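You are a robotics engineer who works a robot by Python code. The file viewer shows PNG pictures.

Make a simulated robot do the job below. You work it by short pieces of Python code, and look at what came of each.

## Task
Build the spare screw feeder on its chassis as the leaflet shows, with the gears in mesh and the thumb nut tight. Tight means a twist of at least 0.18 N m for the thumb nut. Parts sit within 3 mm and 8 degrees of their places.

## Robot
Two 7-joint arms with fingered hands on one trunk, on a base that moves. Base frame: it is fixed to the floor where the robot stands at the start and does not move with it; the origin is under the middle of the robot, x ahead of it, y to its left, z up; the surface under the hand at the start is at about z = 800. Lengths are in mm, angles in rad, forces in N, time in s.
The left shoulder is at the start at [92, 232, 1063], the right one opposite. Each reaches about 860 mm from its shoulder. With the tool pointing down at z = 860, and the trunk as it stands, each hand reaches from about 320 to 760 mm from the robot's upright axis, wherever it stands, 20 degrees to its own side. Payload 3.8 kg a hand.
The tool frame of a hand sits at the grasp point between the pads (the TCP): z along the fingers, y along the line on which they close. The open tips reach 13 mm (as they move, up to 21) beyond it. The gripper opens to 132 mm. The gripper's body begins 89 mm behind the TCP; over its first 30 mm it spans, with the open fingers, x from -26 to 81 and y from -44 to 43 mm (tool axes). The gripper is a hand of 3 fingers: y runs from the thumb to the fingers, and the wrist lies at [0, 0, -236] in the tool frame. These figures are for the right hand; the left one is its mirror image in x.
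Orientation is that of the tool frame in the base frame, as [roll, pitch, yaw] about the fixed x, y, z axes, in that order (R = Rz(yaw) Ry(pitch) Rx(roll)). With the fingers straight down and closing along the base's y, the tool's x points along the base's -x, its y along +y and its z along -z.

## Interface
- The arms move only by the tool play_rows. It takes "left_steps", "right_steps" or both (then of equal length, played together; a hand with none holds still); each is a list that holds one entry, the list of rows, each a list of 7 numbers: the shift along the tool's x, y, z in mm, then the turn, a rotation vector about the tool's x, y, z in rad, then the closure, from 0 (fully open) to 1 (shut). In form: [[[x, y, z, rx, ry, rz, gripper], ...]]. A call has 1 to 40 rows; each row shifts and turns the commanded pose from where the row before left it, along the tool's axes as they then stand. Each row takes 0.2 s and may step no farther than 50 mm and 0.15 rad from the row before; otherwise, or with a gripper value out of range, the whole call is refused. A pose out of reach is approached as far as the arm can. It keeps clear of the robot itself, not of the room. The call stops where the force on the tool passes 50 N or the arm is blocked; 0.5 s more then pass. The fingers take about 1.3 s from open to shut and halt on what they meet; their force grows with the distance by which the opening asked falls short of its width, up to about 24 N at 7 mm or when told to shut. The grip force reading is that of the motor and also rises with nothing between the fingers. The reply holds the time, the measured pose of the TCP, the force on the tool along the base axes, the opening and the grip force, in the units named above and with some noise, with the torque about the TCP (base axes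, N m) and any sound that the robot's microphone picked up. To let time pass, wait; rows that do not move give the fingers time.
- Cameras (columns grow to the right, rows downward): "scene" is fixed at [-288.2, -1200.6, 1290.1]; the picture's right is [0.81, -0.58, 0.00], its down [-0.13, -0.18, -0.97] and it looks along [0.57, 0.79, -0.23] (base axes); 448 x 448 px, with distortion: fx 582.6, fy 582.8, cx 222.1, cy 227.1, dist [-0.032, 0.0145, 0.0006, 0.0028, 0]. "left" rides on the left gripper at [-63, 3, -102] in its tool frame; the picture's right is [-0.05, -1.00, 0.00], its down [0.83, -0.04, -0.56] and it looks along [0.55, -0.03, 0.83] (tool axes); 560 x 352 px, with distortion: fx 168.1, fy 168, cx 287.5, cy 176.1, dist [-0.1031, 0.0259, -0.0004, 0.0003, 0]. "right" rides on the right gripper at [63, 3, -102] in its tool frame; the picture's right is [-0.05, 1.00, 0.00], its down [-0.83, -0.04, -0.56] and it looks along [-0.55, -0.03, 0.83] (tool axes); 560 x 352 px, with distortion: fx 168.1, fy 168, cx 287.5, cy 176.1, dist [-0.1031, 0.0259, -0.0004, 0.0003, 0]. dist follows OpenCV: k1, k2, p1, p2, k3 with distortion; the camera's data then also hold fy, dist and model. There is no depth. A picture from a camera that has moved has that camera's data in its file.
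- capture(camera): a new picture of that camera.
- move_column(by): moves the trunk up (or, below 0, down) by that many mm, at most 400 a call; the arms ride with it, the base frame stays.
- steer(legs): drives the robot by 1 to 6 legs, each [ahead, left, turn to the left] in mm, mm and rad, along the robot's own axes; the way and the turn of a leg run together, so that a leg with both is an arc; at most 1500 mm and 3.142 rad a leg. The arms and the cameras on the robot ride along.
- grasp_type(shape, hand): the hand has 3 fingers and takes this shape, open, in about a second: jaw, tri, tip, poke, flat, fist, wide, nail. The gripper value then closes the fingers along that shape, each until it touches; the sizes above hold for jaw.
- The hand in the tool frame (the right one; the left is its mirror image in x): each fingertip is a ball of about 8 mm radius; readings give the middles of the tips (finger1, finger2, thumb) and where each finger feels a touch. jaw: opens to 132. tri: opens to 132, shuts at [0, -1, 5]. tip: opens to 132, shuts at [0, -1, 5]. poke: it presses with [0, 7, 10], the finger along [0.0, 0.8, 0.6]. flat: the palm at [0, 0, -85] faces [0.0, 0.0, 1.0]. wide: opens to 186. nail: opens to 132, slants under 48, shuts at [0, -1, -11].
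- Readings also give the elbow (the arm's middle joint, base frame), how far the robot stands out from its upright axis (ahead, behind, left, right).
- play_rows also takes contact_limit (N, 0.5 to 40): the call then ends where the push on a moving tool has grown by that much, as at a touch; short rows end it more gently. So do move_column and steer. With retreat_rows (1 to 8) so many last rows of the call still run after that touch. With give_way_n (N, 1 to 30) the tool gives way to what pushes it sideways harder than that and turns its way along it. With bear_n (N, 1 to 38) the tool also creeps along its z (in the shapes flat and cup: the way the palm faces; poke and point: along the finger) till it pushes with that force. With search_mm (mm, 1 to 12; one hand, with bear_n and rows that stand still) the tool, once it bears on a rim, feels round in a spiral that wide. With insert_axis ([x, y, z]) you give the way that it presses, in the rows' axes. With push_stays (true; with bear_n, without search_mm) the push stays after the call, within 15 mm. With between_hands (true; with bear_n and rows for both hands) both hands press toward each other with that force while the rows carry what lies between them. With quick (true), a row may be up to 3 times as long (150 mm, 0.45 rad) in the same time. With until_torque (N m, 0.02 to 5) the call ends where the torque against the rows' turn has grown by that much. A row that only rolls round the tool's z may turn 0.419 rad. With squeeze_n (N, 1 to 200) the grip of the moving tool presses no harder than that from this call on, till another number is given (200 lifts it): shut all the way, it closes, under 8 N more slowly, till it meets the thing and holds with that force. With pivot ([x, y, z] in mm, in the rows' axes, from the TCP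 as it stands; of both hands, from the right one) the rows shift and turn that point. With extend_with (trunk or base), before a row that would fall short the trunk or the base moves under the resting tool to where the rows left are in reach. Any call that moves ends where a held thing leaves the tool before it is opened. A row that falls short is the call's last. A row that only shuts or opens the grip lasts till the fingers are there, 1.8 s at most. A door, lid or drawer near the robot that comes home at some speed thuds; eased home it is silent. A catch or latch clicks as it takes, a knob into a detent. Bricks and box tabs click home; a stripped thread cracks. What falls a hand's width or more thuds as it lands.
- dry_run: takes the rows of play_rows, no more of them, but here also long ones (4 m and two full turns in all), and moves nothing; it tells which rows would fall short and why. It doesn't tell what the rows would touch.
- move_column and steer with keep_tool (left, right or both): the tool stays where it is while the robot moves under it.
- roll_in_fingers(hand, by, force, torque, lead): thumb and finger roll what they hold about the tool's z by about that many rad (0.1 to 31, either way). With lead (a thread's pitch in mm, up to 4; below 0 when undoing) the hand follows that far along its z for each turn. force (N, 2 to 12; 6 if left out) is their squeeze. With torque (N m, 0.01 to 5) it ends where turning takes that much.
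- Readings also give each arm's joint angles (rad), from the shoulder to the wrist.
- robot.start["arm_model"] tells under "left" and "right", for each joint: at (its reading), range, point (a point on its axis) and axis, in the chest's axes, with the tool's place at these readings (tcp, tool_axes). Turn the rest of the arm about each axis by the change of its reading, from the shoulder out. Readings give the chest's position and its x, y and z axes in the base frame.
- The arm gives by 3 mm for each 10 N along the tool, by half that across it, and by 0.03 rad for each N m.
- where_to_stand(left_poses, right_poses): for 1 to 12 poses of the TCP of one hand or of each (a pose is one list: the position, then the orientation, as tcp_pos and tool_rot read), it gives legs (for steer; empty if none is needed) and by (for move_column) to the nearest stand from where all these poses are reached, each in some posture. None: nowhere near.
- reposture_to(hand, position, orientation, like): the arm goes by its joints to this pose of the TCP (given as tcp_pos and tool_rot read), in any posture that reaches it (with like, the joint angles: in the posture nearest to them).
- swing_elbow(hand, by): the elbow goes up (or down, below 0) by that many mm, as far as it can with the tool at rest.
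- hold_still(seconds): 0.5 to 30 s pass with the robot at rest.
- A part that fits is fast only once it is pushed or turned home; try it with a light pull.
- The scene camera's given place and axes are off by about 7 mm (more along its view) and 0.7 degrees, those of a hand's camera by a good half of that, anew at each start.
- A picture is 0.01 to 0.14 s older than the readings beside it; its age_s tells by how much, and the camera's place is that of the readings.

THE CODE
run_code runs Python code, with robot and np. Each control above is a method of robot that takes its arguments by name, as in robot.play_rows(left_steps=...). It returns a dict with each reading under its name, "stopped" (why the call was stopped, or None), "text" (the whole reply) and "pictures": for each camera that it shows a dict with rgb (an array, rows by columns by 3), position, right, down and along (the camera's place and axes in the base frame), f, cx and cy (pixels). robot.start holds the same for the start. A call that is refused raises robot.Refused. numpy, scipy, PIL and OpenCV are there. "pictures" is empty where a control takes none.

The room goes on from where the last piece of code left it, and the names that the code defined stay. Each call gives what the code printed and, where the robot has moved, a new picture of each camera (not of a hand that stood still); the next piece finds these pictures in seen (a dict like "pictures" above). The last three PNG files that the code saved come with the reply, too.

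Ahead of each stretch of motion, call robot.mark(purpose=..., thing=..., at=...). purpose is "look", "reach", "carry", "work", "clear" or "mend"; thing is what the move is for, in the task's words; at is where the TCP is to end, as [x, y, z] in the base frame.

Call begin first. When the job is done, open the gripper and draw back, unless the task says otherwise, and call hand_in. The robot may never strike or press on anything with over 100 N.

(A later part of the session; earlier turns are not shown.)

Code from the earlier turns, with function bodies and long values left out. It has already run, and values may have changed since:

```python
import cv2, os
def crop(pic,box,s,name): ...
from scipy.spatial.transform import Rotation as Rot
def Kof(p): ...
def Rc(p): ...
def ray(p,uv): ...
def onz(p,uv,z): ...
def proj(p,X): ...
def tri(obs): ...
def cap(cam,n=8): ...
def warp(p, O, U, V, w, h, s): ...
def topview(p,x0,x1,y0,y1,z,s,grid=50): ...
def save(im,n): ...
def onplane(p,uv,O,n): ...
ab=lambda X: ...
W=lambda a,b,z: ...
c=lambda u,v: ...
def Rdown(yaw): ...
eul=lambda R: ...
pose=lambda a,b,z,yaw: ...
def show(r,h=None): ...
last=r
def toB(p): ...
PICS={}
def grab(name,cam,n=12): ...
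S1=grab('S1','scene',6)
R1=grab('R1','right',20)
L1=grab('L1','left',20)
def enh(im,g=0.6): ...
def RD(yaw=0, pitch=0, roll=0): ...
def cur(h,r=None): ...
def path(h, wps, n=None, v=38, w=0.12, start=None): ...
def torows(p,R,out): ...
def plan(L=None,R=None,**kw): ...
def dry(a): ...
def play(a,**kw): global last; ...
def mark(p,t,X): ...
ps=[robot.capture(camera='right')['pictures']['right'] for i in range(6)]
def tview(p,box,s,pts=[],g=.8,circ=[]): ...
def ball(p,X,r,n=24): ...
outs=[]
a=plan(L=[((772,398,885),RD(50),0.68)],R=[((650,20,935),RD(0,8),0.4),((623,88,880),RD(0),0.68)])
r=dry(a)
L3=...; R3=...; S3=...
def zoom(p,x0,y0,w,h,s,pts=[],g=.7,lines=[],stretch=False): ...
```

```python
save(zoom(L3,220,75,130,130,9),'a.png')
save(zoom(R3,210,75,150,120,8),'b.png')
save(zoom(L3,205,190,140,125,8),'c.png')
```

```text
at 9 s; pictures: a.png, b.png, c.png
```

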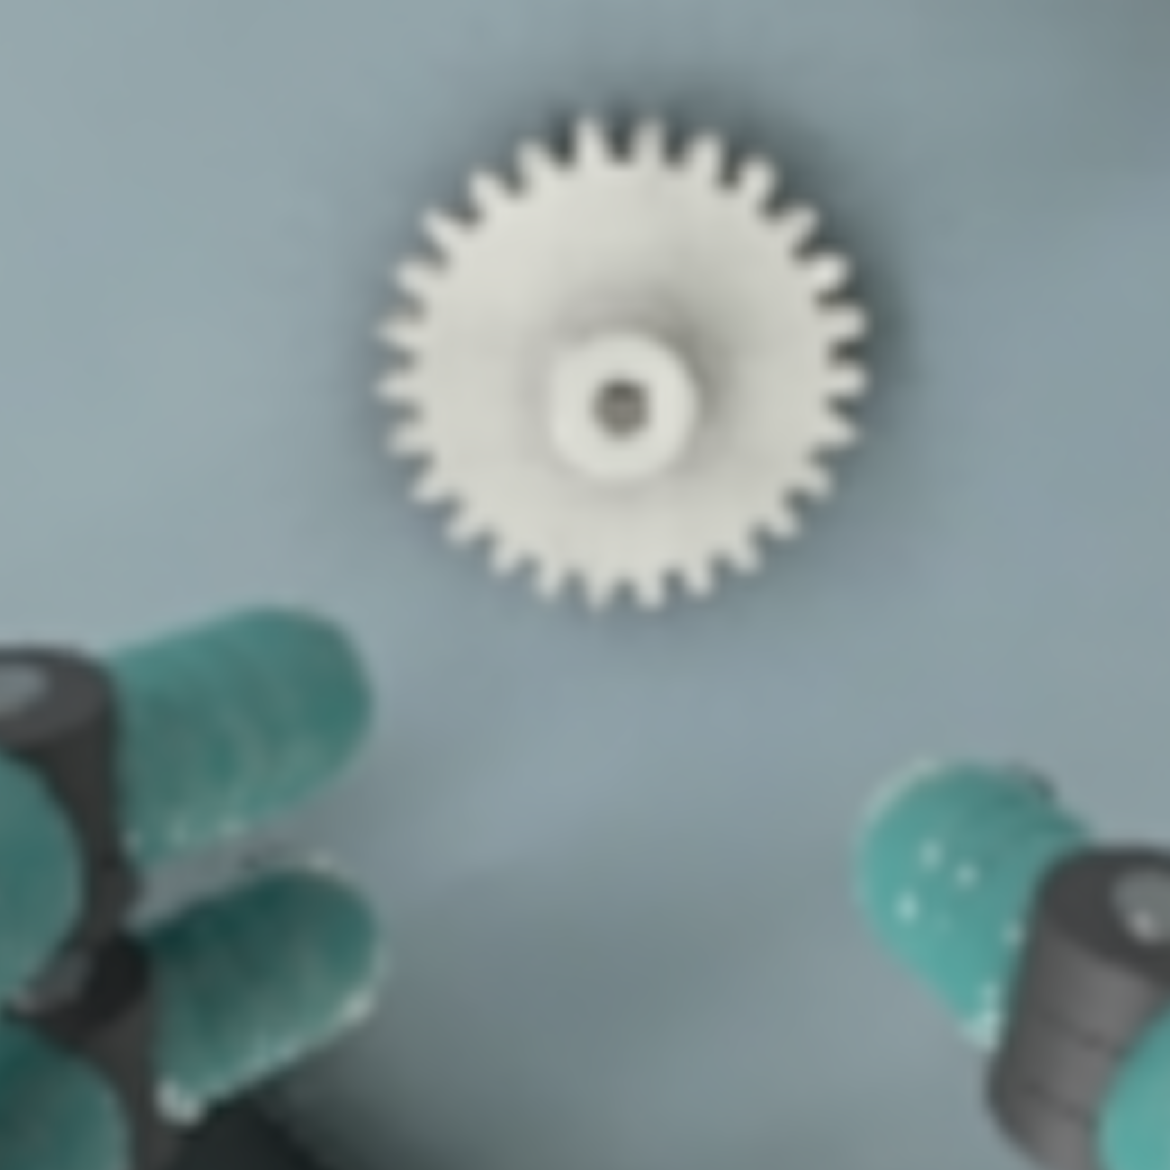

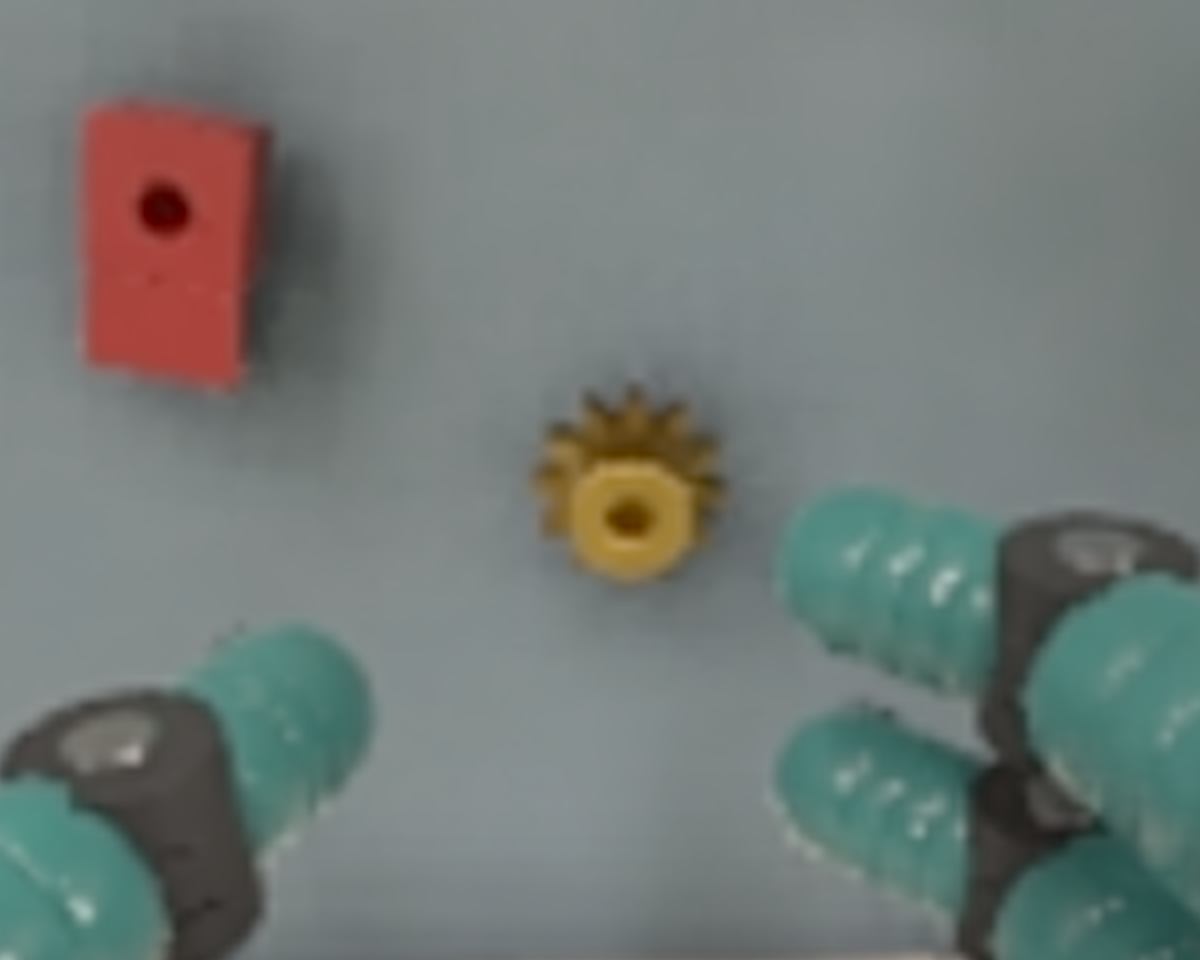

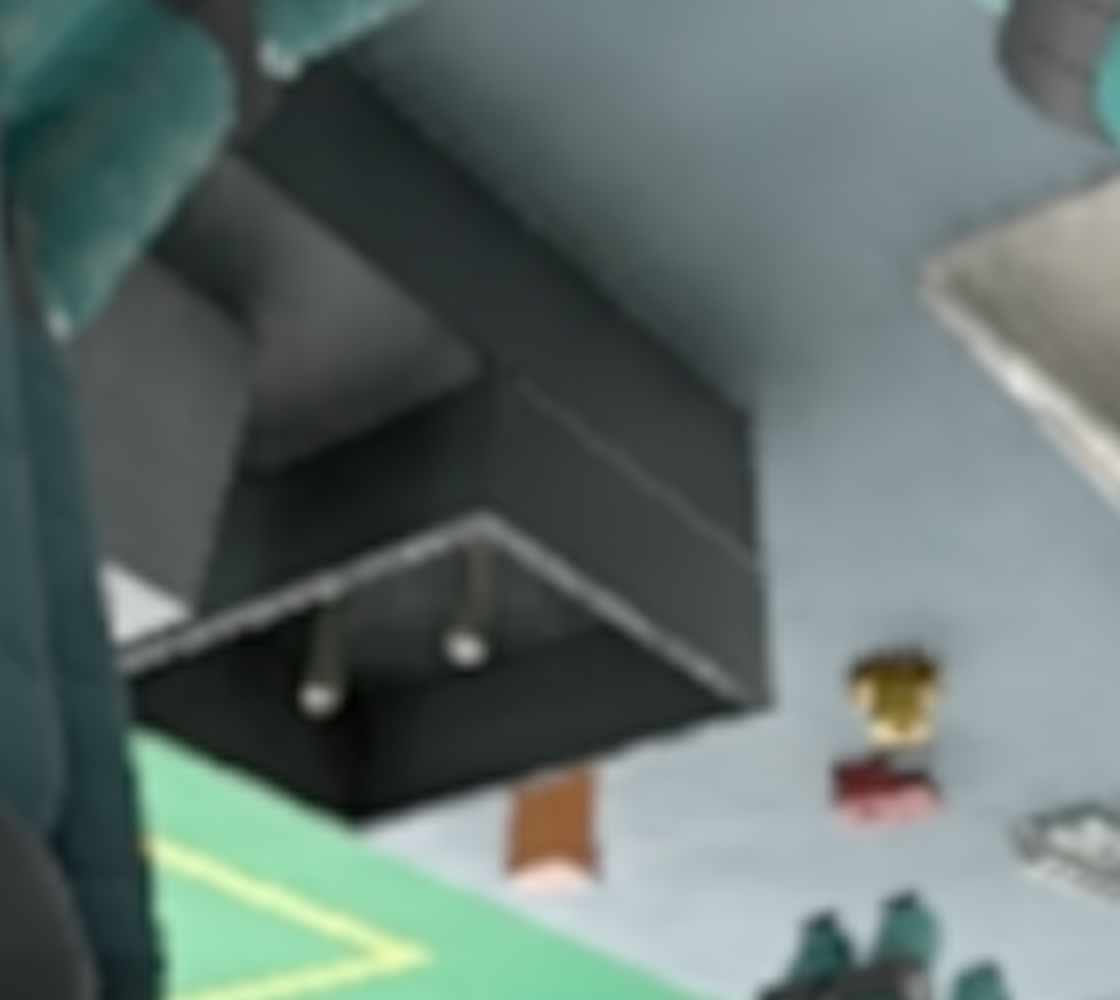

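```python
save(zoom(S1,185,210,100,95,11),'a.png')
save(np.vstack([zoom(R1,85,30,140,100,7),zoom(R3,85,105,140,55,7)]),'b.png')
save(zoom(L3,325,0,235,85,6),'c.png')
```

```text
at 9 s; pictures: a.png, b.png, c.png
```

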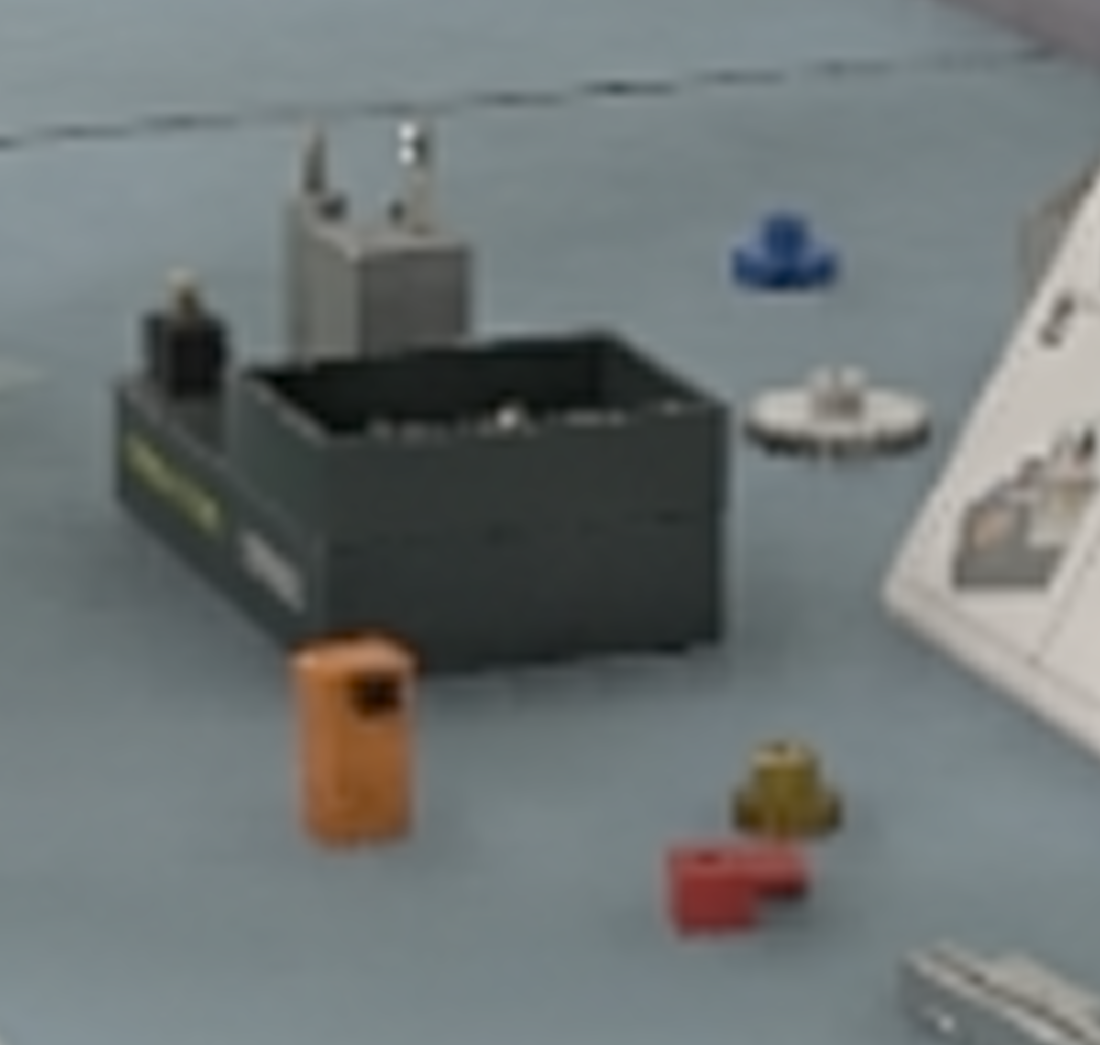

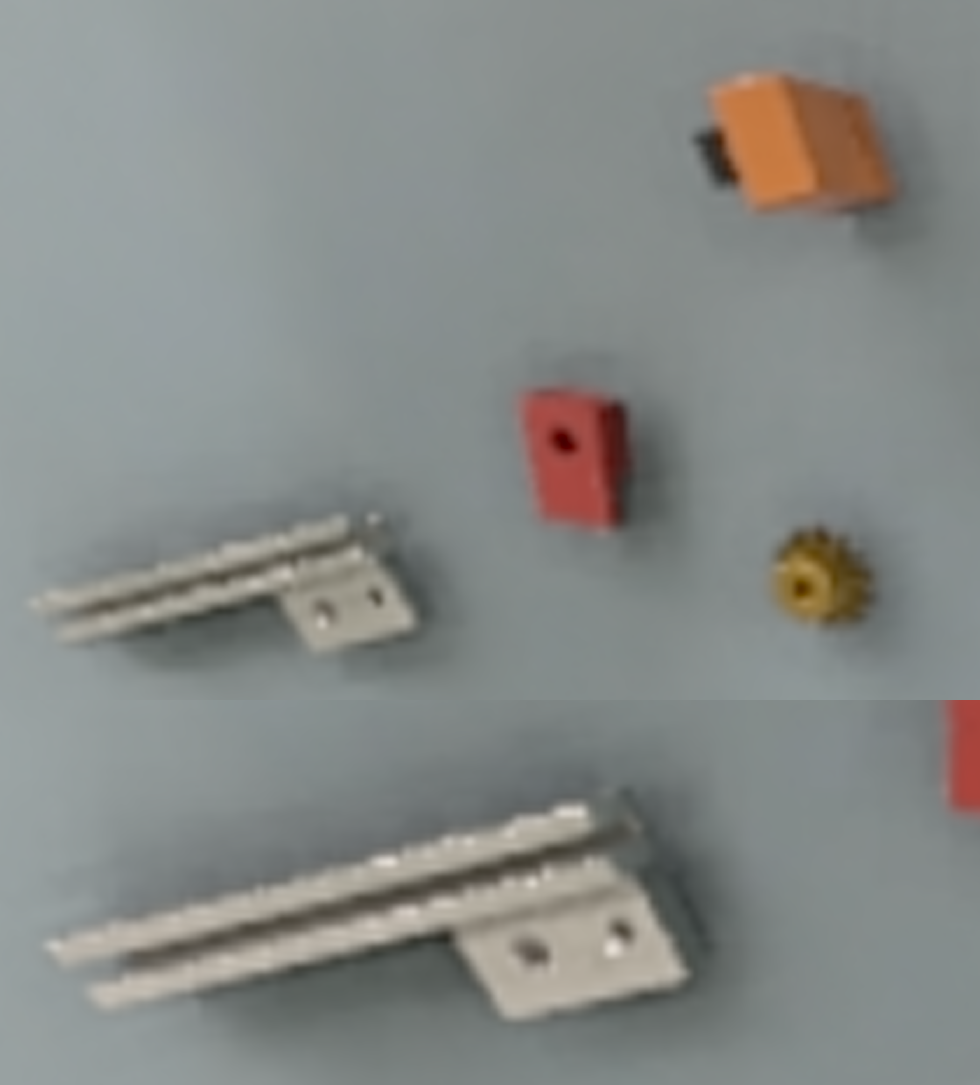

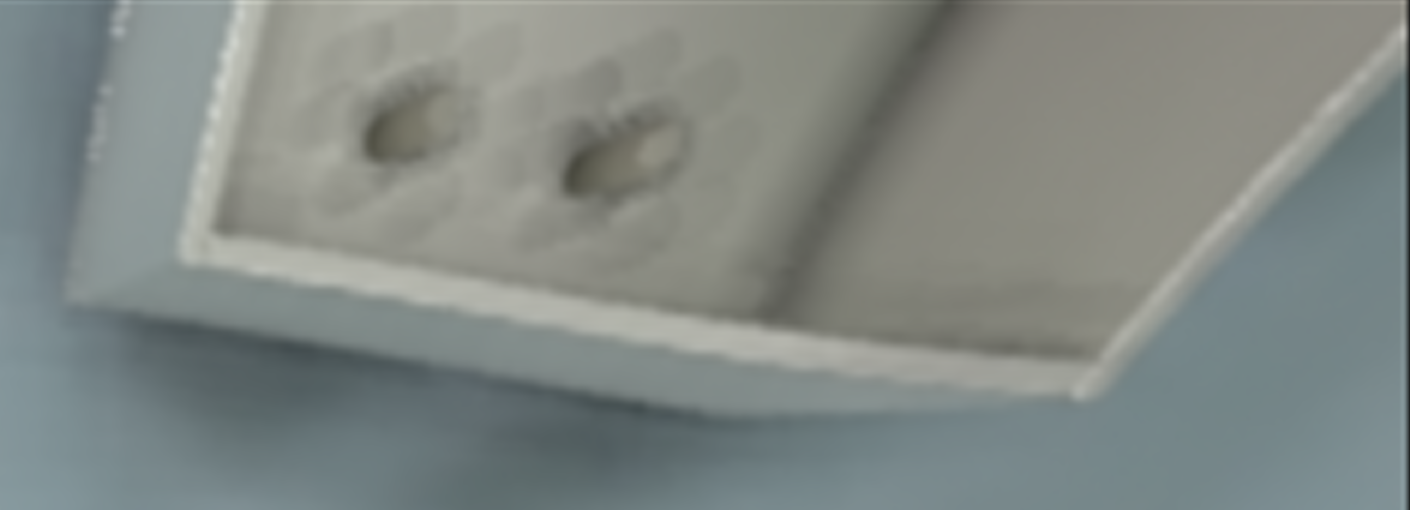

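```python
from scipy.optimize import least_squares
from scipy.ndimage import map_coordinates, gaussian_filter
last=robot.hold_still(seconds=0.5); print(last['left_fingertips'],last['right_fingertips'],last['left_grip_width'],last['right_grip_width']); show(last)
R3b=grab('R3b','right',6); print(np.abs(R3b['rgbf']-R3['rgbf'])[130:200,220:350].mean(),R3b['position']-R3['position'])
def mount(h):
    sg=1 if h=='right' else -1
    r=np.array([-0.0520,0.99865*sg,0]); al=np.array([-0.5550*sg,-0.0289,0.8314]); al-=r*(al@r); al/=np.linalg.norm(al); r/=np.linalg.norm(r)
    return np.array([63.*sg,3.3,-102.3]),np.array([r,np.cross(al,r),al])
def toolpose(p):
    t,M=mount(p['cam']); Rt=Rc(p).T@M
    u,_,vt=np.linalg.svd(Rt); Rt=u@vt
    return p['position']-Rt@t,Rt
for n in ['R1','R2','R3','R3b','L1','L3']:
    p=PICS[n]; t,Rt=toolpose(p); print(n,Rt.T@(p['tcp']-t),1000*Rot.from_matrix(Rt.T@p['Rt']).as_rotvec())
OBS=[]
def add(v,z,**k):
    for n,q in k.items(): OBS.append((v,n,np.array([z[0]+q[0]/z[2],z[1]+q[1]/z[2]])))
add('R1',(250,55,8),gFR=(95,88),gBR=(148,688),gBL=(548,677),tFL=(1106,84),tBL=(985,620),s1=(331,248),s2=(337,462),pFR=(752,377),pFL=(965,380),pBR=(733,572),pBL=(925,572),post=(1128,452),wh=(854,970))
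add('L1',(335,45,9),gBR=(1190,192),gFR=(902,718),gBL=(803,150),gFL=(590,680),bBL=(190,92),bFL=(80,575),tBL=(255,80),s2=(862,403),s1=(781,579),pBL=(498,263),pBR=(682,287),pFL=(441,458),pFR=(608,482),post=(408,413))
add('R3',(380,45,6),bFR=(260,110),gFR=(718,75),gBR=(265,895),gBL=(740,880),s1=(815,342),s2=(597,627),wh=(612,1060),tFR=(452,98))
add('L3',(205,190,8),gBL=(483,513),gBR=(775,707),gFR=(358,827),bBR=(752,410),s1=(317,698),s2=(465,650))
add('L3',(220,75,9),wh=(621,408))
add('S1',(185,210,11),gBR=(727,405),gBL=(612,332),gFR=(328,440),gFL=(237,372),bBR=(722,640),bFL=(117,497),tFL=(117,385),pFR=(360,255),pBR=(470,245),wh=(838,376),pin=(785,750),red=(708,857),post=(316,130))
add('R1',(85,30,7),red=(564,440),pin=(801,587),rh1=(376,597),rh2=(323,612))
add('R3',(85,105,7),rh1=(619,236),rh2=(531,252)); add('R3',(210,75,8),red=(164,208),pin=(630,516))
def arc(p,c,r,a0,a1,n=14):
    f=p['rgbf']; t=(f[...,1]-f[...,0])/(f.sum(2)+1); out=[]
    for an in np.radians(np.linspace(a0,a1,n)):
        rr=np.arange(r-3.5,r+3.5,.1); xs=c[0]+rr*np.cos(an); ys=c[1]-rr*np.sin(an)
        v=map_coordinates(t,[ys,xs],order=3); g=-np.gradient(gaussian_filter(v,4)); i=g[3:-3].argmax()+3; out.append((xs[i],ys[i]))
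    return np.array(out)
ARCS=[('L3',[-11.8,27.6,4.6],arc(L3,(220+268/9,75+702/9),11,-60,100)),('L3',[12,27.3,4.6],arc(L3,(220+292/9,75+955/9),10,-50,100)),('L3',[0,-27.5,3.1],arc(L3,(220+955/9,75+858/9),10.7,85,220)),
('R3',[12.2,25,4],arc(R3,(210+866/8,75+568/8),11,80,230)),('R3',[-12.2,25,4],arc(R3,(210+858/8,75+785/8),10,95,210)),('R3',[0,-25,2.6],arc(R3,(210+290/8,75+706/8),10.4,-40,100)),
('R1',[0,-75.2,4.7],arc(R1,(188.1,166),10.6,20,100)),('R1',[12,73.8,4.9],arc(R1,(382.3,143.8),11.6,90,200)),('R1',[-12,74.1,4.9],arc(R1,(375.5,171),10.5,100,190)),
('L1',[-12,73.8,4.9],arc(L1,(185,138+12.5),11.3,-10,90)),('L1',[12,74,4.9],arc(L1,(192.5,178),10.3,-10,80)),('L1',[0,-75.1,4.5],arc(L1,(387,172),10.7,90,190))]
save(np.vstack([np.hstack([zoom(PICS[v],*o,130,70,6,np.vstack([a[2] for a in ARCS if a[0]==v])) for v,o in pr]) for pr in [[('L3',(220,130)),('R3',(220,130))],[('R1',(130,125)),('R1',(330,125))],[('L1',(130,130)),('L1',(330,130))]]]),'a.png')
```

```text
[[-11.7, 29.2, 5.8], [12.4, 29.9, 5.9], [0.4, -29.8, 4.0]] [[11.6, 28.2, 5.0], [-11.8, 28.5, 5.3], [0.2, -30.0, 3.4]] 40.6 41.9
stopped: None
left ab [772.23 397.18 884.3 ] F [-0.52  0.37 -0.1 ] T [0.01, 0.003, 0.01] w 40.6 gf 0.0 q [2.22, 0.8, -1.47, 1.36, -1.34, 1.55, 0.33]
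right ab [622.07  88.85 879.3 ] F [0.07 0.85 0.  ] T [-0.01, -0.003, 0.05] w 41.9 gf 0.1 q [1.9, 1.52, -1.16, 2.17, 1.79, -1.58, -0.45]
4.179994505494505 [ 0.05 -0.19 -0.1 ]
R1 [1.14 0.31 0.53] [-1.91  0.99 -0.26]
R2 [-0.66  0.46 -0.08] [-0.62 -1.24 -1.19]
R3 [-0.21 -0.4  -1.1 ] [-0.62 -0.14  0.28]
R3b [-0.22 -0.51 -1.11] [-0.7  -0.22  0.27]
L1 [-0.64 -0.64 -0.74] [-1.16  0.6  -0.94]
L3 [ 0.44 -0.53  0.12] [2.15 0.   0.02]
at 9 s; pictures: scene, right, a.png
```

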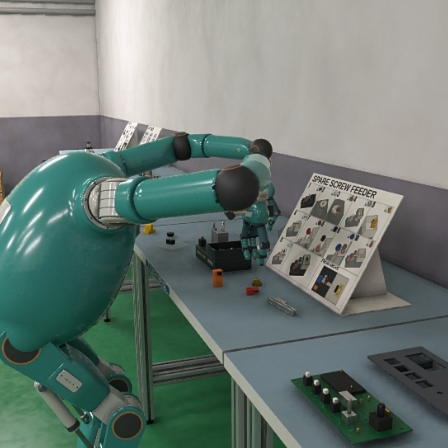

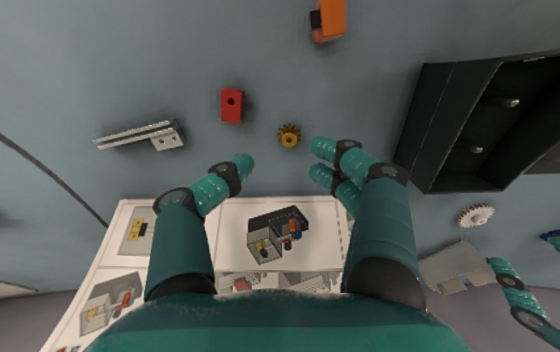

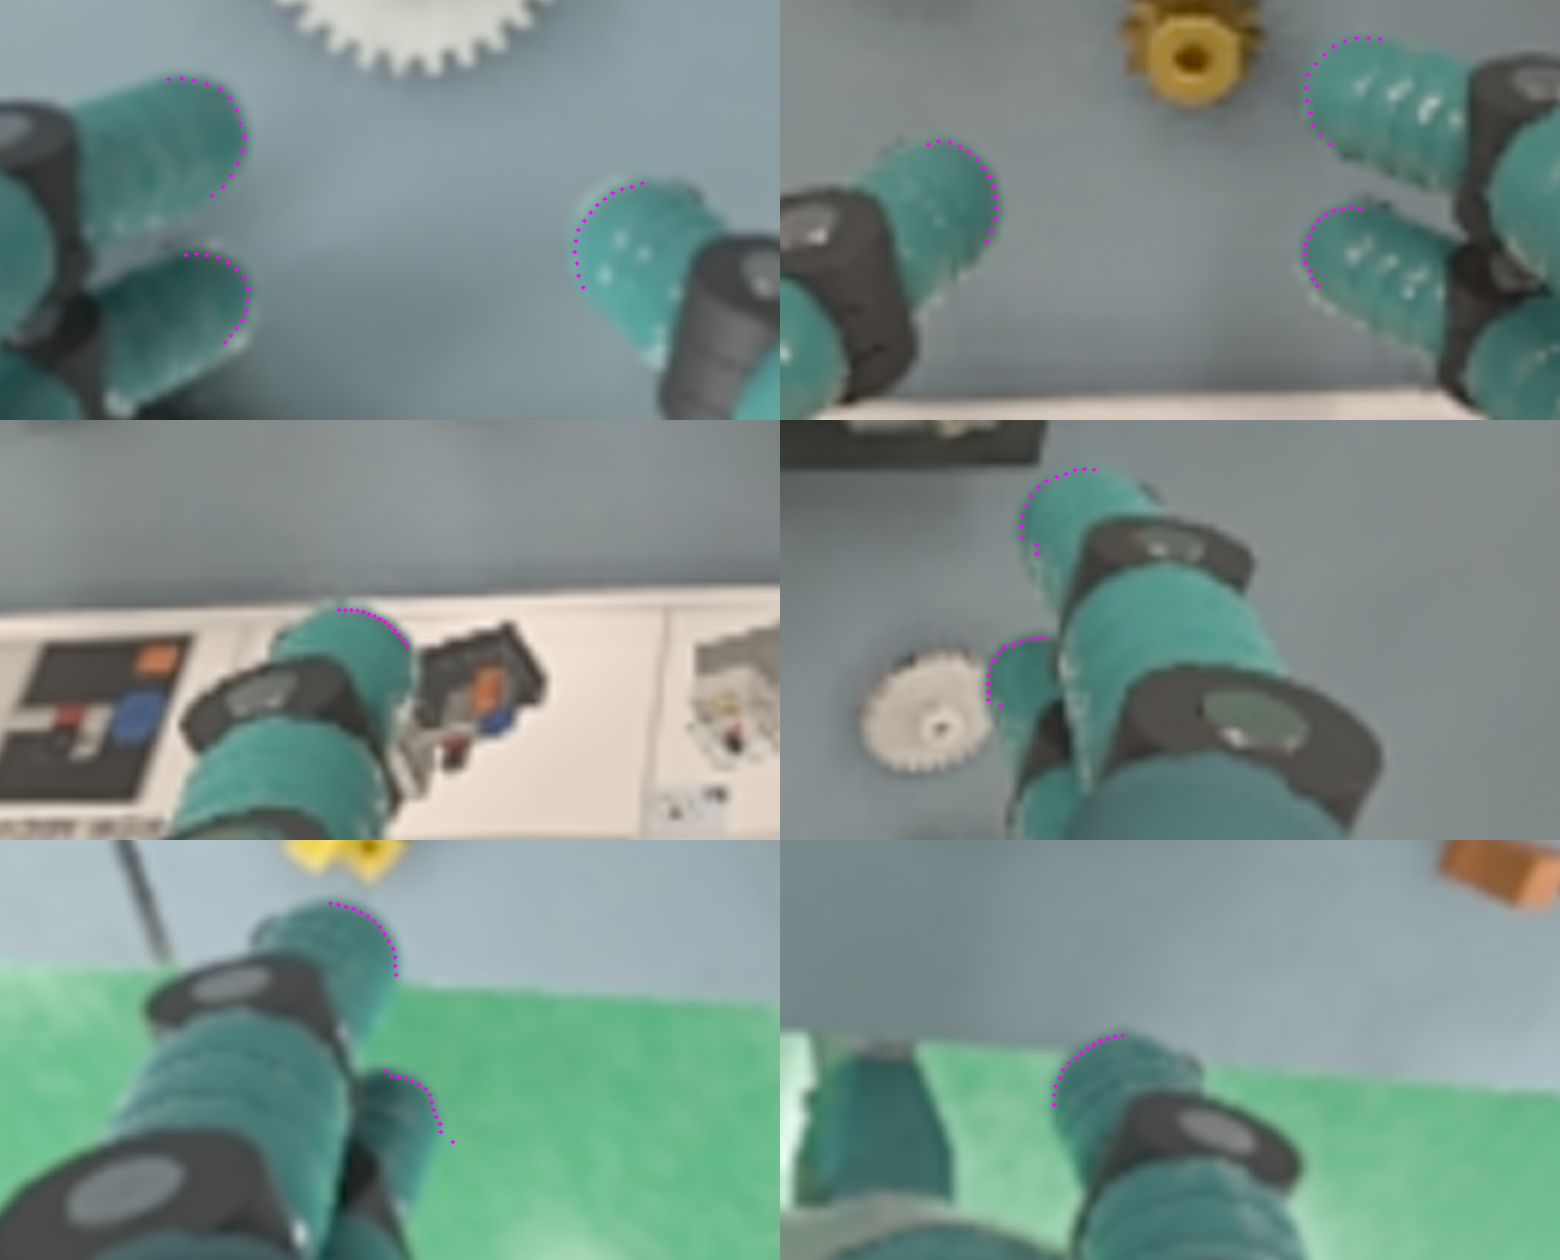

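```python
L3b=grab('L3b','left',12); R3b=grab('R3b','right',12)
ARCS=[('L3b',[-12,29.3,5.7],arc(L3b,(220+268/9-1.5,75+702/9),11,-60,100)),('L3b',[12,29.7,5.7],arc(L3b,(220+292/9-1.5,75+955/9),10,-50,100)),('L3b',[0,-29.8,3.9],arc(L3b,(220+955/9+1.5,75+858/9),10.7,85,220)),
('R3b',[12,28.4,5.2],arc(R3b,(210+866/8+2,75+568/8),11,80,230)),('R3b',[-12,28.4,5.2],arc(R3b,(210+858/8+2,75+785/8),10,95,210)),('R3b',[0,-30,3.5],arc(R3b,(210+290/8-2,75+706/8),10.4,-40,100))]+ARCS[6:]
CAL={'left':np.zeros(6),'right':np.zeros(6),'scene':np.zeros(6)}
def fix(p,c=None,dv=None):
    c=CAL[p['cam']] if c is None else c
    q=dict(p); R=Rc(p)
    if p['cam']=='scene': B=np.eye(3)
    else:
        if 'tp' not in p: p['tp'],p['tR']=toolpose(p); q['tp'],q['tR']=p['tp'],p['tR']
        B=p['tR']
    q['position']=p['position']+B@c[:3]
    R2_=R@Rot.from_rotvec(B@c[3:]/1000).as_matrix().T
    if dv is not None:
        q['position']=q['position']+dv[:3]; R2_=R2_@Rot.from_rotvec(dv[3:]/1000).as_matrix().T
    q['right'],q['down'],q['along']=R2_
    return q
CH=dict(a0=558,b0=228,yaw=0,zt=800,Wd=104,Ln=180,Lg=82,hb=30,hg=60,pu0=42,pu1=80,pv0=105,pv1=140,hp=80,rt=8)
def chp(c,u,v,z):
    y=np.radians(c['yaw']); return np.array([c['a0']+u*np.cos(y)-v*np.sin(y),c['b0']+u*np.sin(y)+v*np.cos(y),c['zt']+z])
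def chpts(c):
    o={}
    for fn,u,pu in [('F',0,c['pu0']),('B',c['Wd'],c['pu1'])]:
        for sn,v,vg,pv in [('R',0,0,c['pv0']),('L',c['Ln'],c['Lg'],c['pv1'])]:
            o['b'+fn+sn]=chp(c,u,v,0); o['t'+fn+sn]=chp(c,u,v,c['hb']); o['g'+fn+sn]=chp(c,u,vg,c['hg']); o['p'+fn+sn]=chp(c,pu,pv,c['hp'])
    return o
FREE={}
def bundle(verbose=True,sv=(0.15,0.4)):
    cp=chpts(CH); names=sorted({n for v,n,q in OBS if n not in cp}); names=[n for n in names if sum(o[1]==n for o in OBS)>1]
    for n in names:
        if n not in FREE: FREE[n]=tri([(fix(PICS[v]),q) for v,m,q in OBS if m==n])[0]
    views=sorted({v for v,n,q in OBS if PICS[v]['cam']!='scene'}); ck=list(CH)
    x0=np.r_[CAL['left'],CAL['right'],CAL['scene'],[CH[k] for k in ck],np.concatenate([FREE[n] for n in names]),np.zeros(6*len(views))]
    def un(x):
        cal={'left':x[:6],'right':x[6:12],'scene':x[12:18]}; c=dict(zip(ck,x[18:18+len(ck)])); i=18+len(ck)
        fr={n:x[i+3*j:i+3*j+3] for j,n in enumerate(names)}; i+=3*len(names)
        return cal,c,fr,{v:x[i+6*j:i+6*j+6] for j,v in enumerate(views)}
    use=[o for o in OBS if o[1] in cp or o[1] in names]; allv={o[0] for o in use}
    def res(x,parts=False):
        cal,c,fr,dv=un(x); P_={**chpts(c),**fr}; cams={v:fix(PICS[v],cal[PICS[v]['cam']],dv.get(v)) for v in allv}
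        r1=[proj(cams[v],P_[n])[0]-q for v,n,q in use]; r2=[]
        for v,t,pts in ARCS:
            p=fix(PICS[v],cal[PICS[v]['cam']]); X=p['tp']+p['tR']@np.array(t)-p['position']; d=ray(p,pts)
            r2.append(np.linalg.norm(np.cross(d,X),axis=1)-c['rt'])
        if parts: return r1,r2
        pri=[cal[h]/np.array([3,3,3,5,5,5]) for h in ['left','right']]+[cal['scene']/np.array([8,8,8,9,9,9])]+[d/np.array([sv[0]]*3+[sv[1]]*3) for d in dv.values()]
        return np.r_[np.concatenate(r1)/.35,np.concatenate(r2)/1.2,np.concatenate(pri)]
    s=least_squares(res,x0,loss='soft_l1',f_scale=1.5,x_scale=1.)
    cal,c,fr,dv=un(s.x); CAL.update(cal); CH.update(c); FREE.update(fr)
    sd=np.sqrt(np.diag(np.linalg.pinv(s.jac.T@s.jac))); scal,sc,sfr,_=un(sd)
    if verbose:
        r1,r2=res(s.x,True)
        print('cost',s.cost,'rms',np.sqrt(np.mean(np.square(r1))))
        for h in cal: print(h,cal[h],'+-',scal[h])
        print({k:round(float(v),2) for k,v in c.items()})
        for n in names: print(n,fr[n],'+-',sfr[n])
        print('big',[(v,n,r.round(1).tolist()) for (v,n,q),r in zip(use,r1) if np.linalg.norm(r)>.7])
        print('arcs',[(a[0],round(float(np.median(r)),2),round(float(r.std()),2)) for a,r in zip(ARCS,r2)])
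bundle()
```

```text
cost 64.56272200509326 rms 0.3180291311873002
left [-1.42  1.59  2.5   8.94  2.57  0.47] +- [0.46 0.37 0.56 1.66 2.01 1.54]
right [-1.91  3.73 -4.62 -3.18  1.2   1.38] +- [0.45 0.34 0.62 1.75 1.91 1.56]
scene [-7.25 -9.05  2.31  6.62  8.45 -6.49] +- [5.59 6.14 5.96 3.31 4.87 2.69]
{'a0': 559.24, 'b0': 226.59, 'yaw': -1.15, 'zt': 804.03, 'Wd': 108.45, 'Ln': 187.98, 'Lg': 83.68, 'hb': 35.28, 'hg': 63.65, 'pu0': 46.01, 'pu1': 80.69, 'pv0': 111.62, 'pv1': 149.13, 'hp': 83.24, 'rt': 7.84}
pin [626.18  94.63 818.12] +- [0.6  0.44 1.16]
post [616.53 395.2  908.47] +- [0.49 0.52 0.92]
red [584.69  40.55 814.11] +- [0.53 0.6  1.26]
rh1 [619.85 -37.93 807.94] +- [1.22 2.81 3.63]
rh2 [621.7  -55.62 807.6 ] +- [1.56 3.97 4.59]
s1 [587.08 266.35 859.99] +- [0.41 0.53 0.69]
s2 [625.44 265.15 859.64] +- [0.44 0.47 0.71]
wh [783.58 411.8  816.78] +- [0.5  0.47 0.92]
big [('R1', 'wh', [0.9, 0.6]), ('L3', 'bBR', [0.1, 1.0]), ('S1', 'gFL', [-0.9, -0.5]), ('S1', 'tFL', [-0.1, -0.7]), ('S1', 'pBR', [0.7, -0.0])]
arcs [('L3b', 0.01, 0.46), ('L3b', 0.3, 0.63), ('L3b', 0.16, 0.29), ('R3b', -0.36, 0.54), ('R3b', -0.16, 0.2), ('R3b', 0.44, 0.32), ('R1', 0.25, 0.06), ('R1', -0.17, 0.54), ('R1', 0.3, 0.54), ('L1', -0.41, 0.05), ('L1', 0.16, 0.43), ('L1', -0.32, 0.49)]
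at 9 s; pictures: none, as the robot has not moved
```

```python
def top(p,c,z,hw,s,g=.8,marks=[],step=10,stretch=True,hw2=None):
    hw2=hw2 or hw
    q=fix(p); q=dict(q); q['rgb']=p['rgbf'].astype(np.float32)
    im=warp(q,[c[0]+hw,c[1]+hw2,z],[0,-1,0],[-1,0,0],2*hw2,2*hw,s)
    if stretch: lo,hi=np.percentile(im,[.2,99.8]); im=(im-lo)/(hi-lo)*255
    im=enh(im,g).copy()
    for x in np.arange(np.ceil((c[0]-hw)/step)*step,c[0]+hw,step):
        r=int(round((c[0]+hw-x)*s)); cv2.line(im,(0,r),(8,r),(255,255,0),1); cv2.putText(im,str(int(x)),(10,r+4),0,0.4,(255,255,0),1)
    for y in np.arange(np.ceil((c[1]-hw2)/step)*step,c[1]+hw2,step):
        r=int(round((c[1]+hw2-y)*s)); cv2.line(im,(r,0),(r,8),(255,255,0),1); cv2.putText(im,str(int(y)),(r-12,20),0,0.4,(255,255,0),1)
    for m in marks:
        m=np.array(m,float).reshape(-1,np.shape(m)[-1]); P_=(np.c_[(c[1]+hw2-m[:,1])*s,(c[0]+hw-m[:,0])*s]*16).astype(np.int32)
        if len(m)==1: cv2.circle(im,tuple(int(x) for x in P_[0]),30,(255,0,255),-1,cv2.LINE_AA,4)
        else: cv2.polylines(im,[P_],True,(255,0,255),1,cv2.LINE_AA,4)
    return im
def circ(c,r,z=None,n=48):
    t=np.linspace(0,2*np.pi,n); return np.c_[c[0]+r*np.cos(t),c[1]+r*np.sin(t),np.full(n,c[2] if z is None else z)]
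def teeth(p,c,z,r,Ns,a0=0,a1=360,ch=None):
    an=np.radians(np.arange(a0,a1,.5)); X=np.c_[c[0]+r*np.cos(an),c[1]+r*np.sin(an),np.full(len(an),z)]; uv=proj(fix(p),X)
    f=p['rgbf']; f=f.mean(2) if ch is None else f@np.array(ch)
    v=map_coordinates(f,[uv[:,1],uv[:,0]],order=3); v=v-gaussian_filter(v,25)
    return [(N,round(float(abs(np.mean(v*np.exp(1j*N*an)))),2),round(float(np.degrees(np.angle(np.mean(v*np.exp(1j*N*an))))/N),2)) for N in Ns]
wh=FREE['wh']; pn=FREE['pin']
print(teeth(L3b,wh,806,26.5,range(24,31))); print(teeth(R3b,pn,806,11.5,range(9,15),ch=[1,0,-1]))
save(np.vstack([np.hstack([top(L3b,wh,806,35,8,marks=[circ(wh,28)]),top(L3b,wh,816.8,35,8,marks=[circ(wh,8)])]),np.hstack([top(R3b,pn,806,35,8,marks=[circ(pn,13)]),top(R3b,pn,818,35,8,marks=[circ(pn,8)])])]),'a.png')
q=fix(R3b)
save(zoom(R3b,450,195,50,40,22,lines=[proj(q,circ(wh,28,806)),proj(q,circ(wh,28,800)),proj(q,circ(wh,8,806)),proj(q,circ(wh,8,817))]),'b.png')
```

```text
[(24, 0.26, -5.41), (25, 1.75, -0.5), (26, 21.02, 5.39), (27, 10.52, 5.59), (28, 2.27, 5.88), (29, 0.95, -4.08), (30, 0.64, 1.39)]
[(9, 0.48, 9.78), (10, 0.49, 7.77), (11, 2.54, 7.53), (12, 3.36, -7.55), (13, 0.34, -13.65), (14, 0.24, -7.86)]
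at 9 s; pictures: a.png, b.png
```

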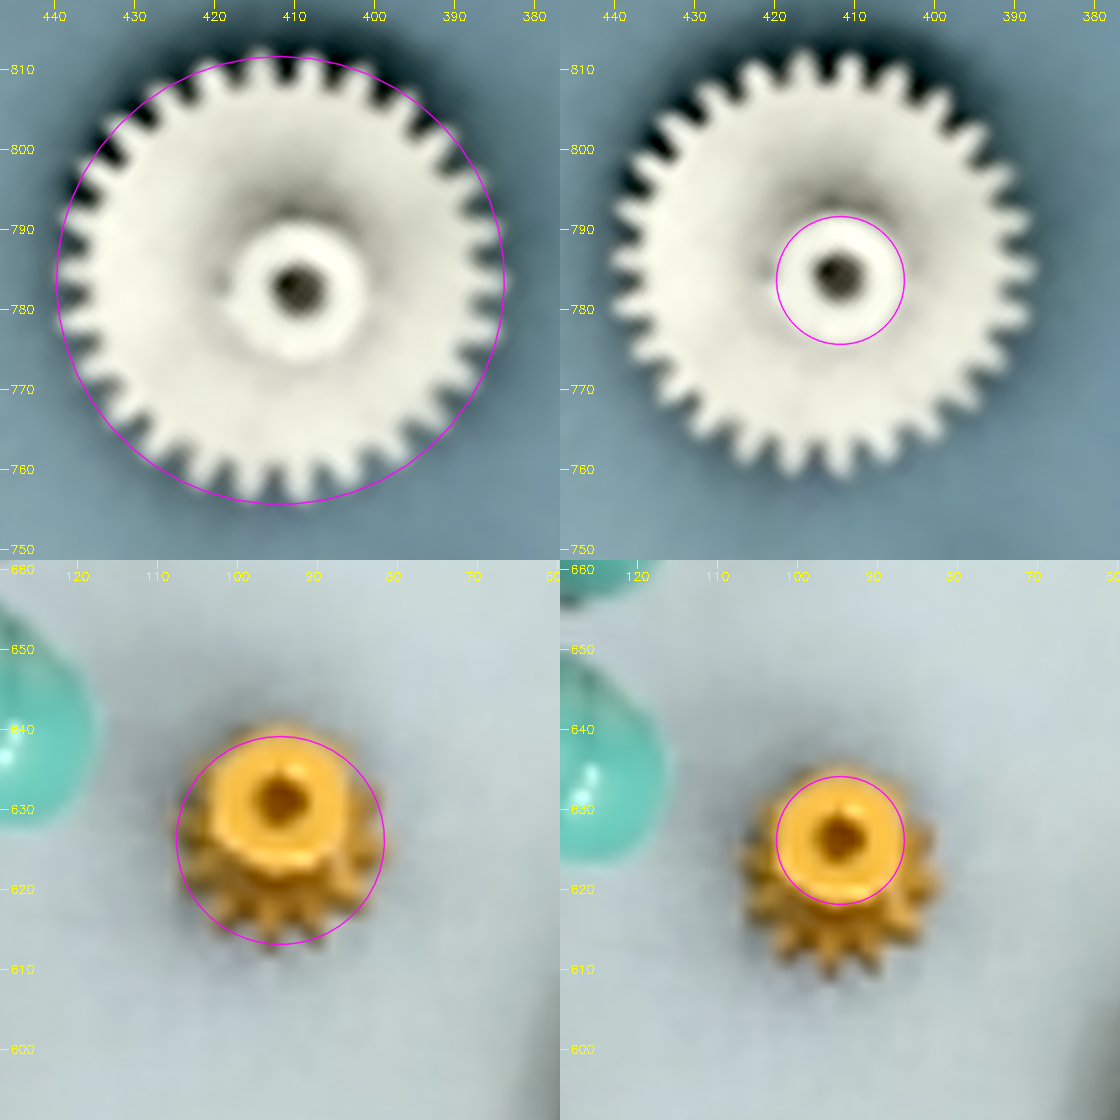

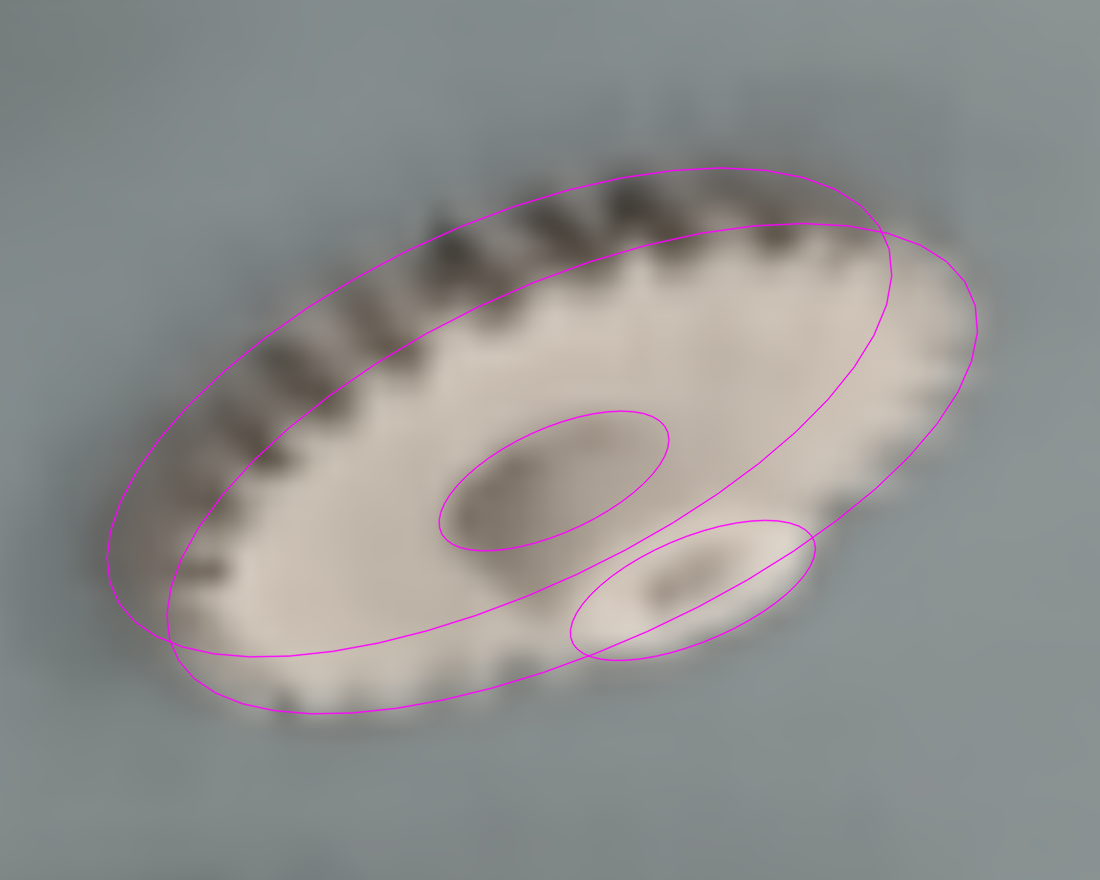

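```python
def intool(p,uv,x):
    q=fix(p); d=q['tR'].T@ray(q,uv)[0]; o=q['tR'].T@(q['position']-q['tp']); return o+d*(x-o[0])/d[0]
save(zoom(R3b,140,120,290,200,5),'a.png')
for n,uv,x in [('thumb dist',(222,167.8),9),('f1 dist',(349,143.8),21),('thumb mid',(170,196),11),('f1 mid',(390,170),23)]:
    print(n,intool(R3b,uv,x))
save(zoom(fix(S3),225,170,70,105,10),'b.png')
```

```text
thumb dist [  9.   -37.53 -15.59]
f1 dist [ 21.    41.48 -15.38]
thumb mid [ 11.   -55.14 -44.95]
f1 mid [ 23.    48.55 -48.69]
at 9 s; pictures: a.png, b.png
```

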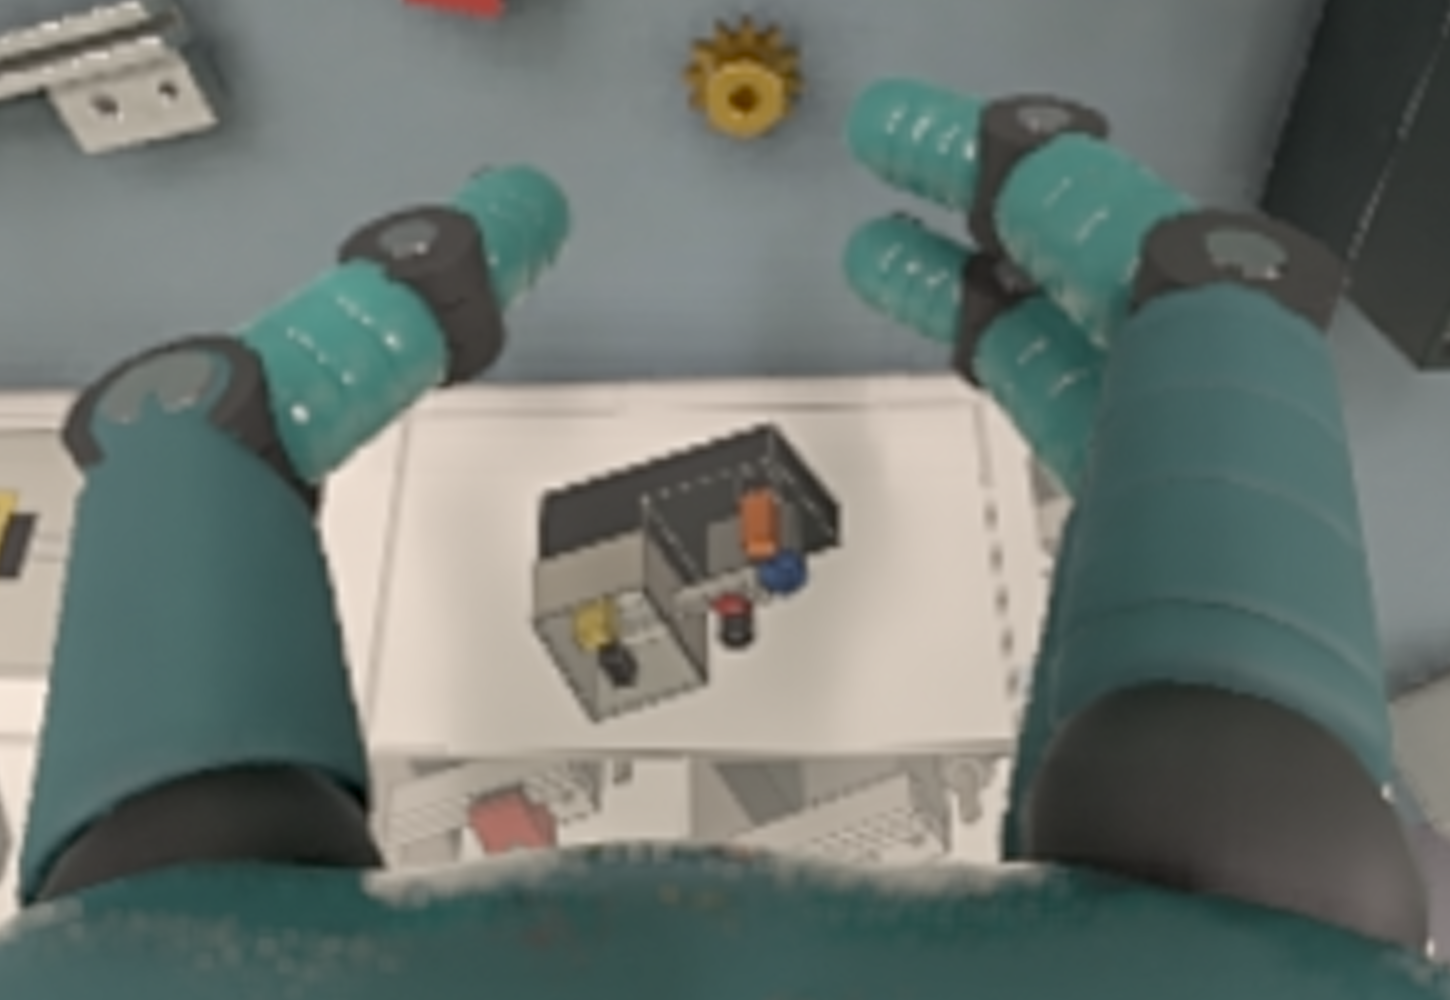

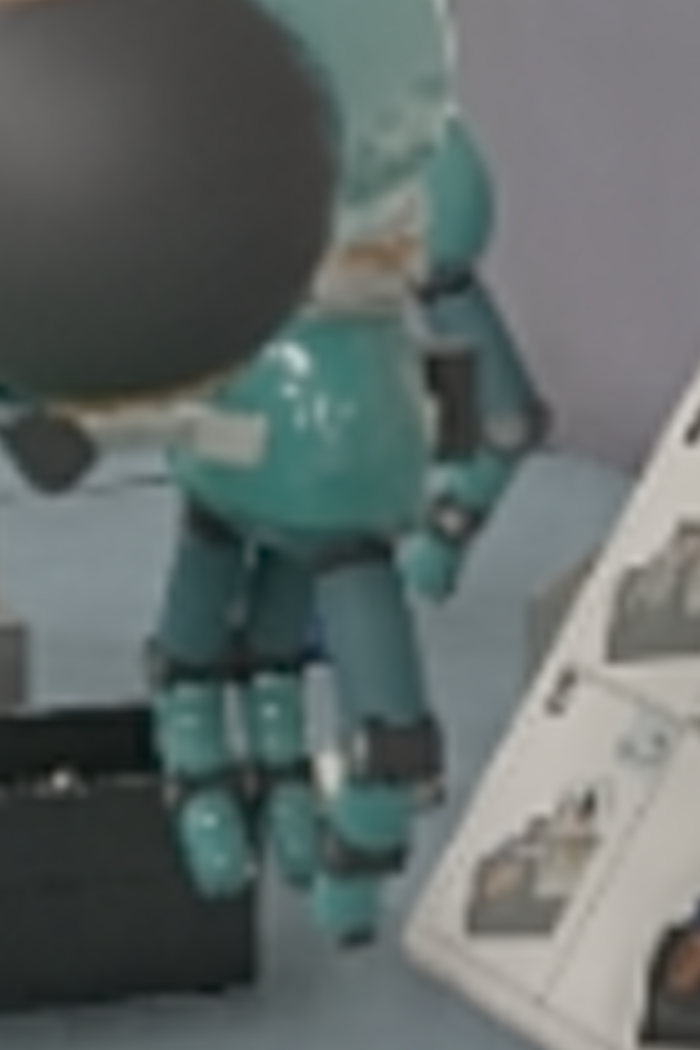

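```python
def cur(h,r=None):
    p=toB(robot.capture(camera=h)['pictures'][h]); p['cam']=h
    return toolpose(p)
def yawof(R): 
    return np.degrees(np.arctan2(-R[0,1],R[1,1]))
def where(h):
    p,R=cur(h); print(h,'tcp',p,'yaw %.2f'%yawof(R),'z axis',np.round(R[:,2],4).tolist(),'tips',last[h+'_fingertips'])
    return p,R
wh=np.array([783.9,411.9,817]); pn=FREE['pin'].copy()
RLg=RD(55); RRg=RD(-8)
tl=wh-RLg@np.array([0,2.2,0]); tr=pn-RRg@np.array([0,2.2,0])
a=plan(L=[((tl[0],tl[1],845),RLg,.79),((tl[0],tl[1],826),RLg,.79)],R=[((tr[0],tr[1],845),RRg,.79),((tr[0],tr[1],826),RRg,.79)],v=16)
mark('reach','white gear and brass pinion',(tl[0],tl[1],826)); play(a)
print(tl,tr); where('left'); where('right')
L4=grab('L4','left',12); R4=grab('R4','right',16)
save(np.vstack([np.hstack([top(L4,wh,806,35,8,marks=[circ(wh,28)]),top(L4,wh,816.8,35,8,marks=[circ(wh,8)])]),np.hstack([top(R4,pn,806,25,11.2,marks=[circ(pn,13)]),top(R4,pn,818,25,11.2,marks=[circ(pn,8)])])]),'a.png')
```

```text
stopped: None
left ab [785.64 410.09 825.9 ] F [0.21 0.37 0.1 ] T [-0.005, 0.019, -0.01] w 26.6 gf 0.1 q [2.13, 0.8, -1.5, 1.34, -1.4, 1.46, 0.38]
right ab [625.6   91.81 827.9 ] F [-0.63 -0.7  -0.8 ] T [0.003, -0.01, -0.02] w 26.9 gf 0.0 q [1.8, 1.48, -1.2, 2.18, 1.67, -1.49, -0.3]
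['clock: 10.7', "left joints allow a turn about the tool's z of: [3.316, -2.618]", "right joints allow a turn about the tool's z of: [3.316, -2.618]"]
[785.7  410.64 817.  ] [625.88  92.45 818.12]
left tcp [786.29 411.84 825.33] yaw 55.14 z axis [0.0009, -0.0011, -1.0] tips [[-11.9, 20.8, 4.4], [11.7, 21.3, 5.3], [0.0, -21.6, 3.8]]
right tcp [626.58  92.08 827.53] yaw -8.05 z axis [-0.0029, -0.001, -1.0] tips [[11.3, 22.2, 6.1], [-12.9, 21.7, 6.2], [-0.1, -23.4, 3.9]]
at 11 s; pictures: scene, right, left, a.png
```

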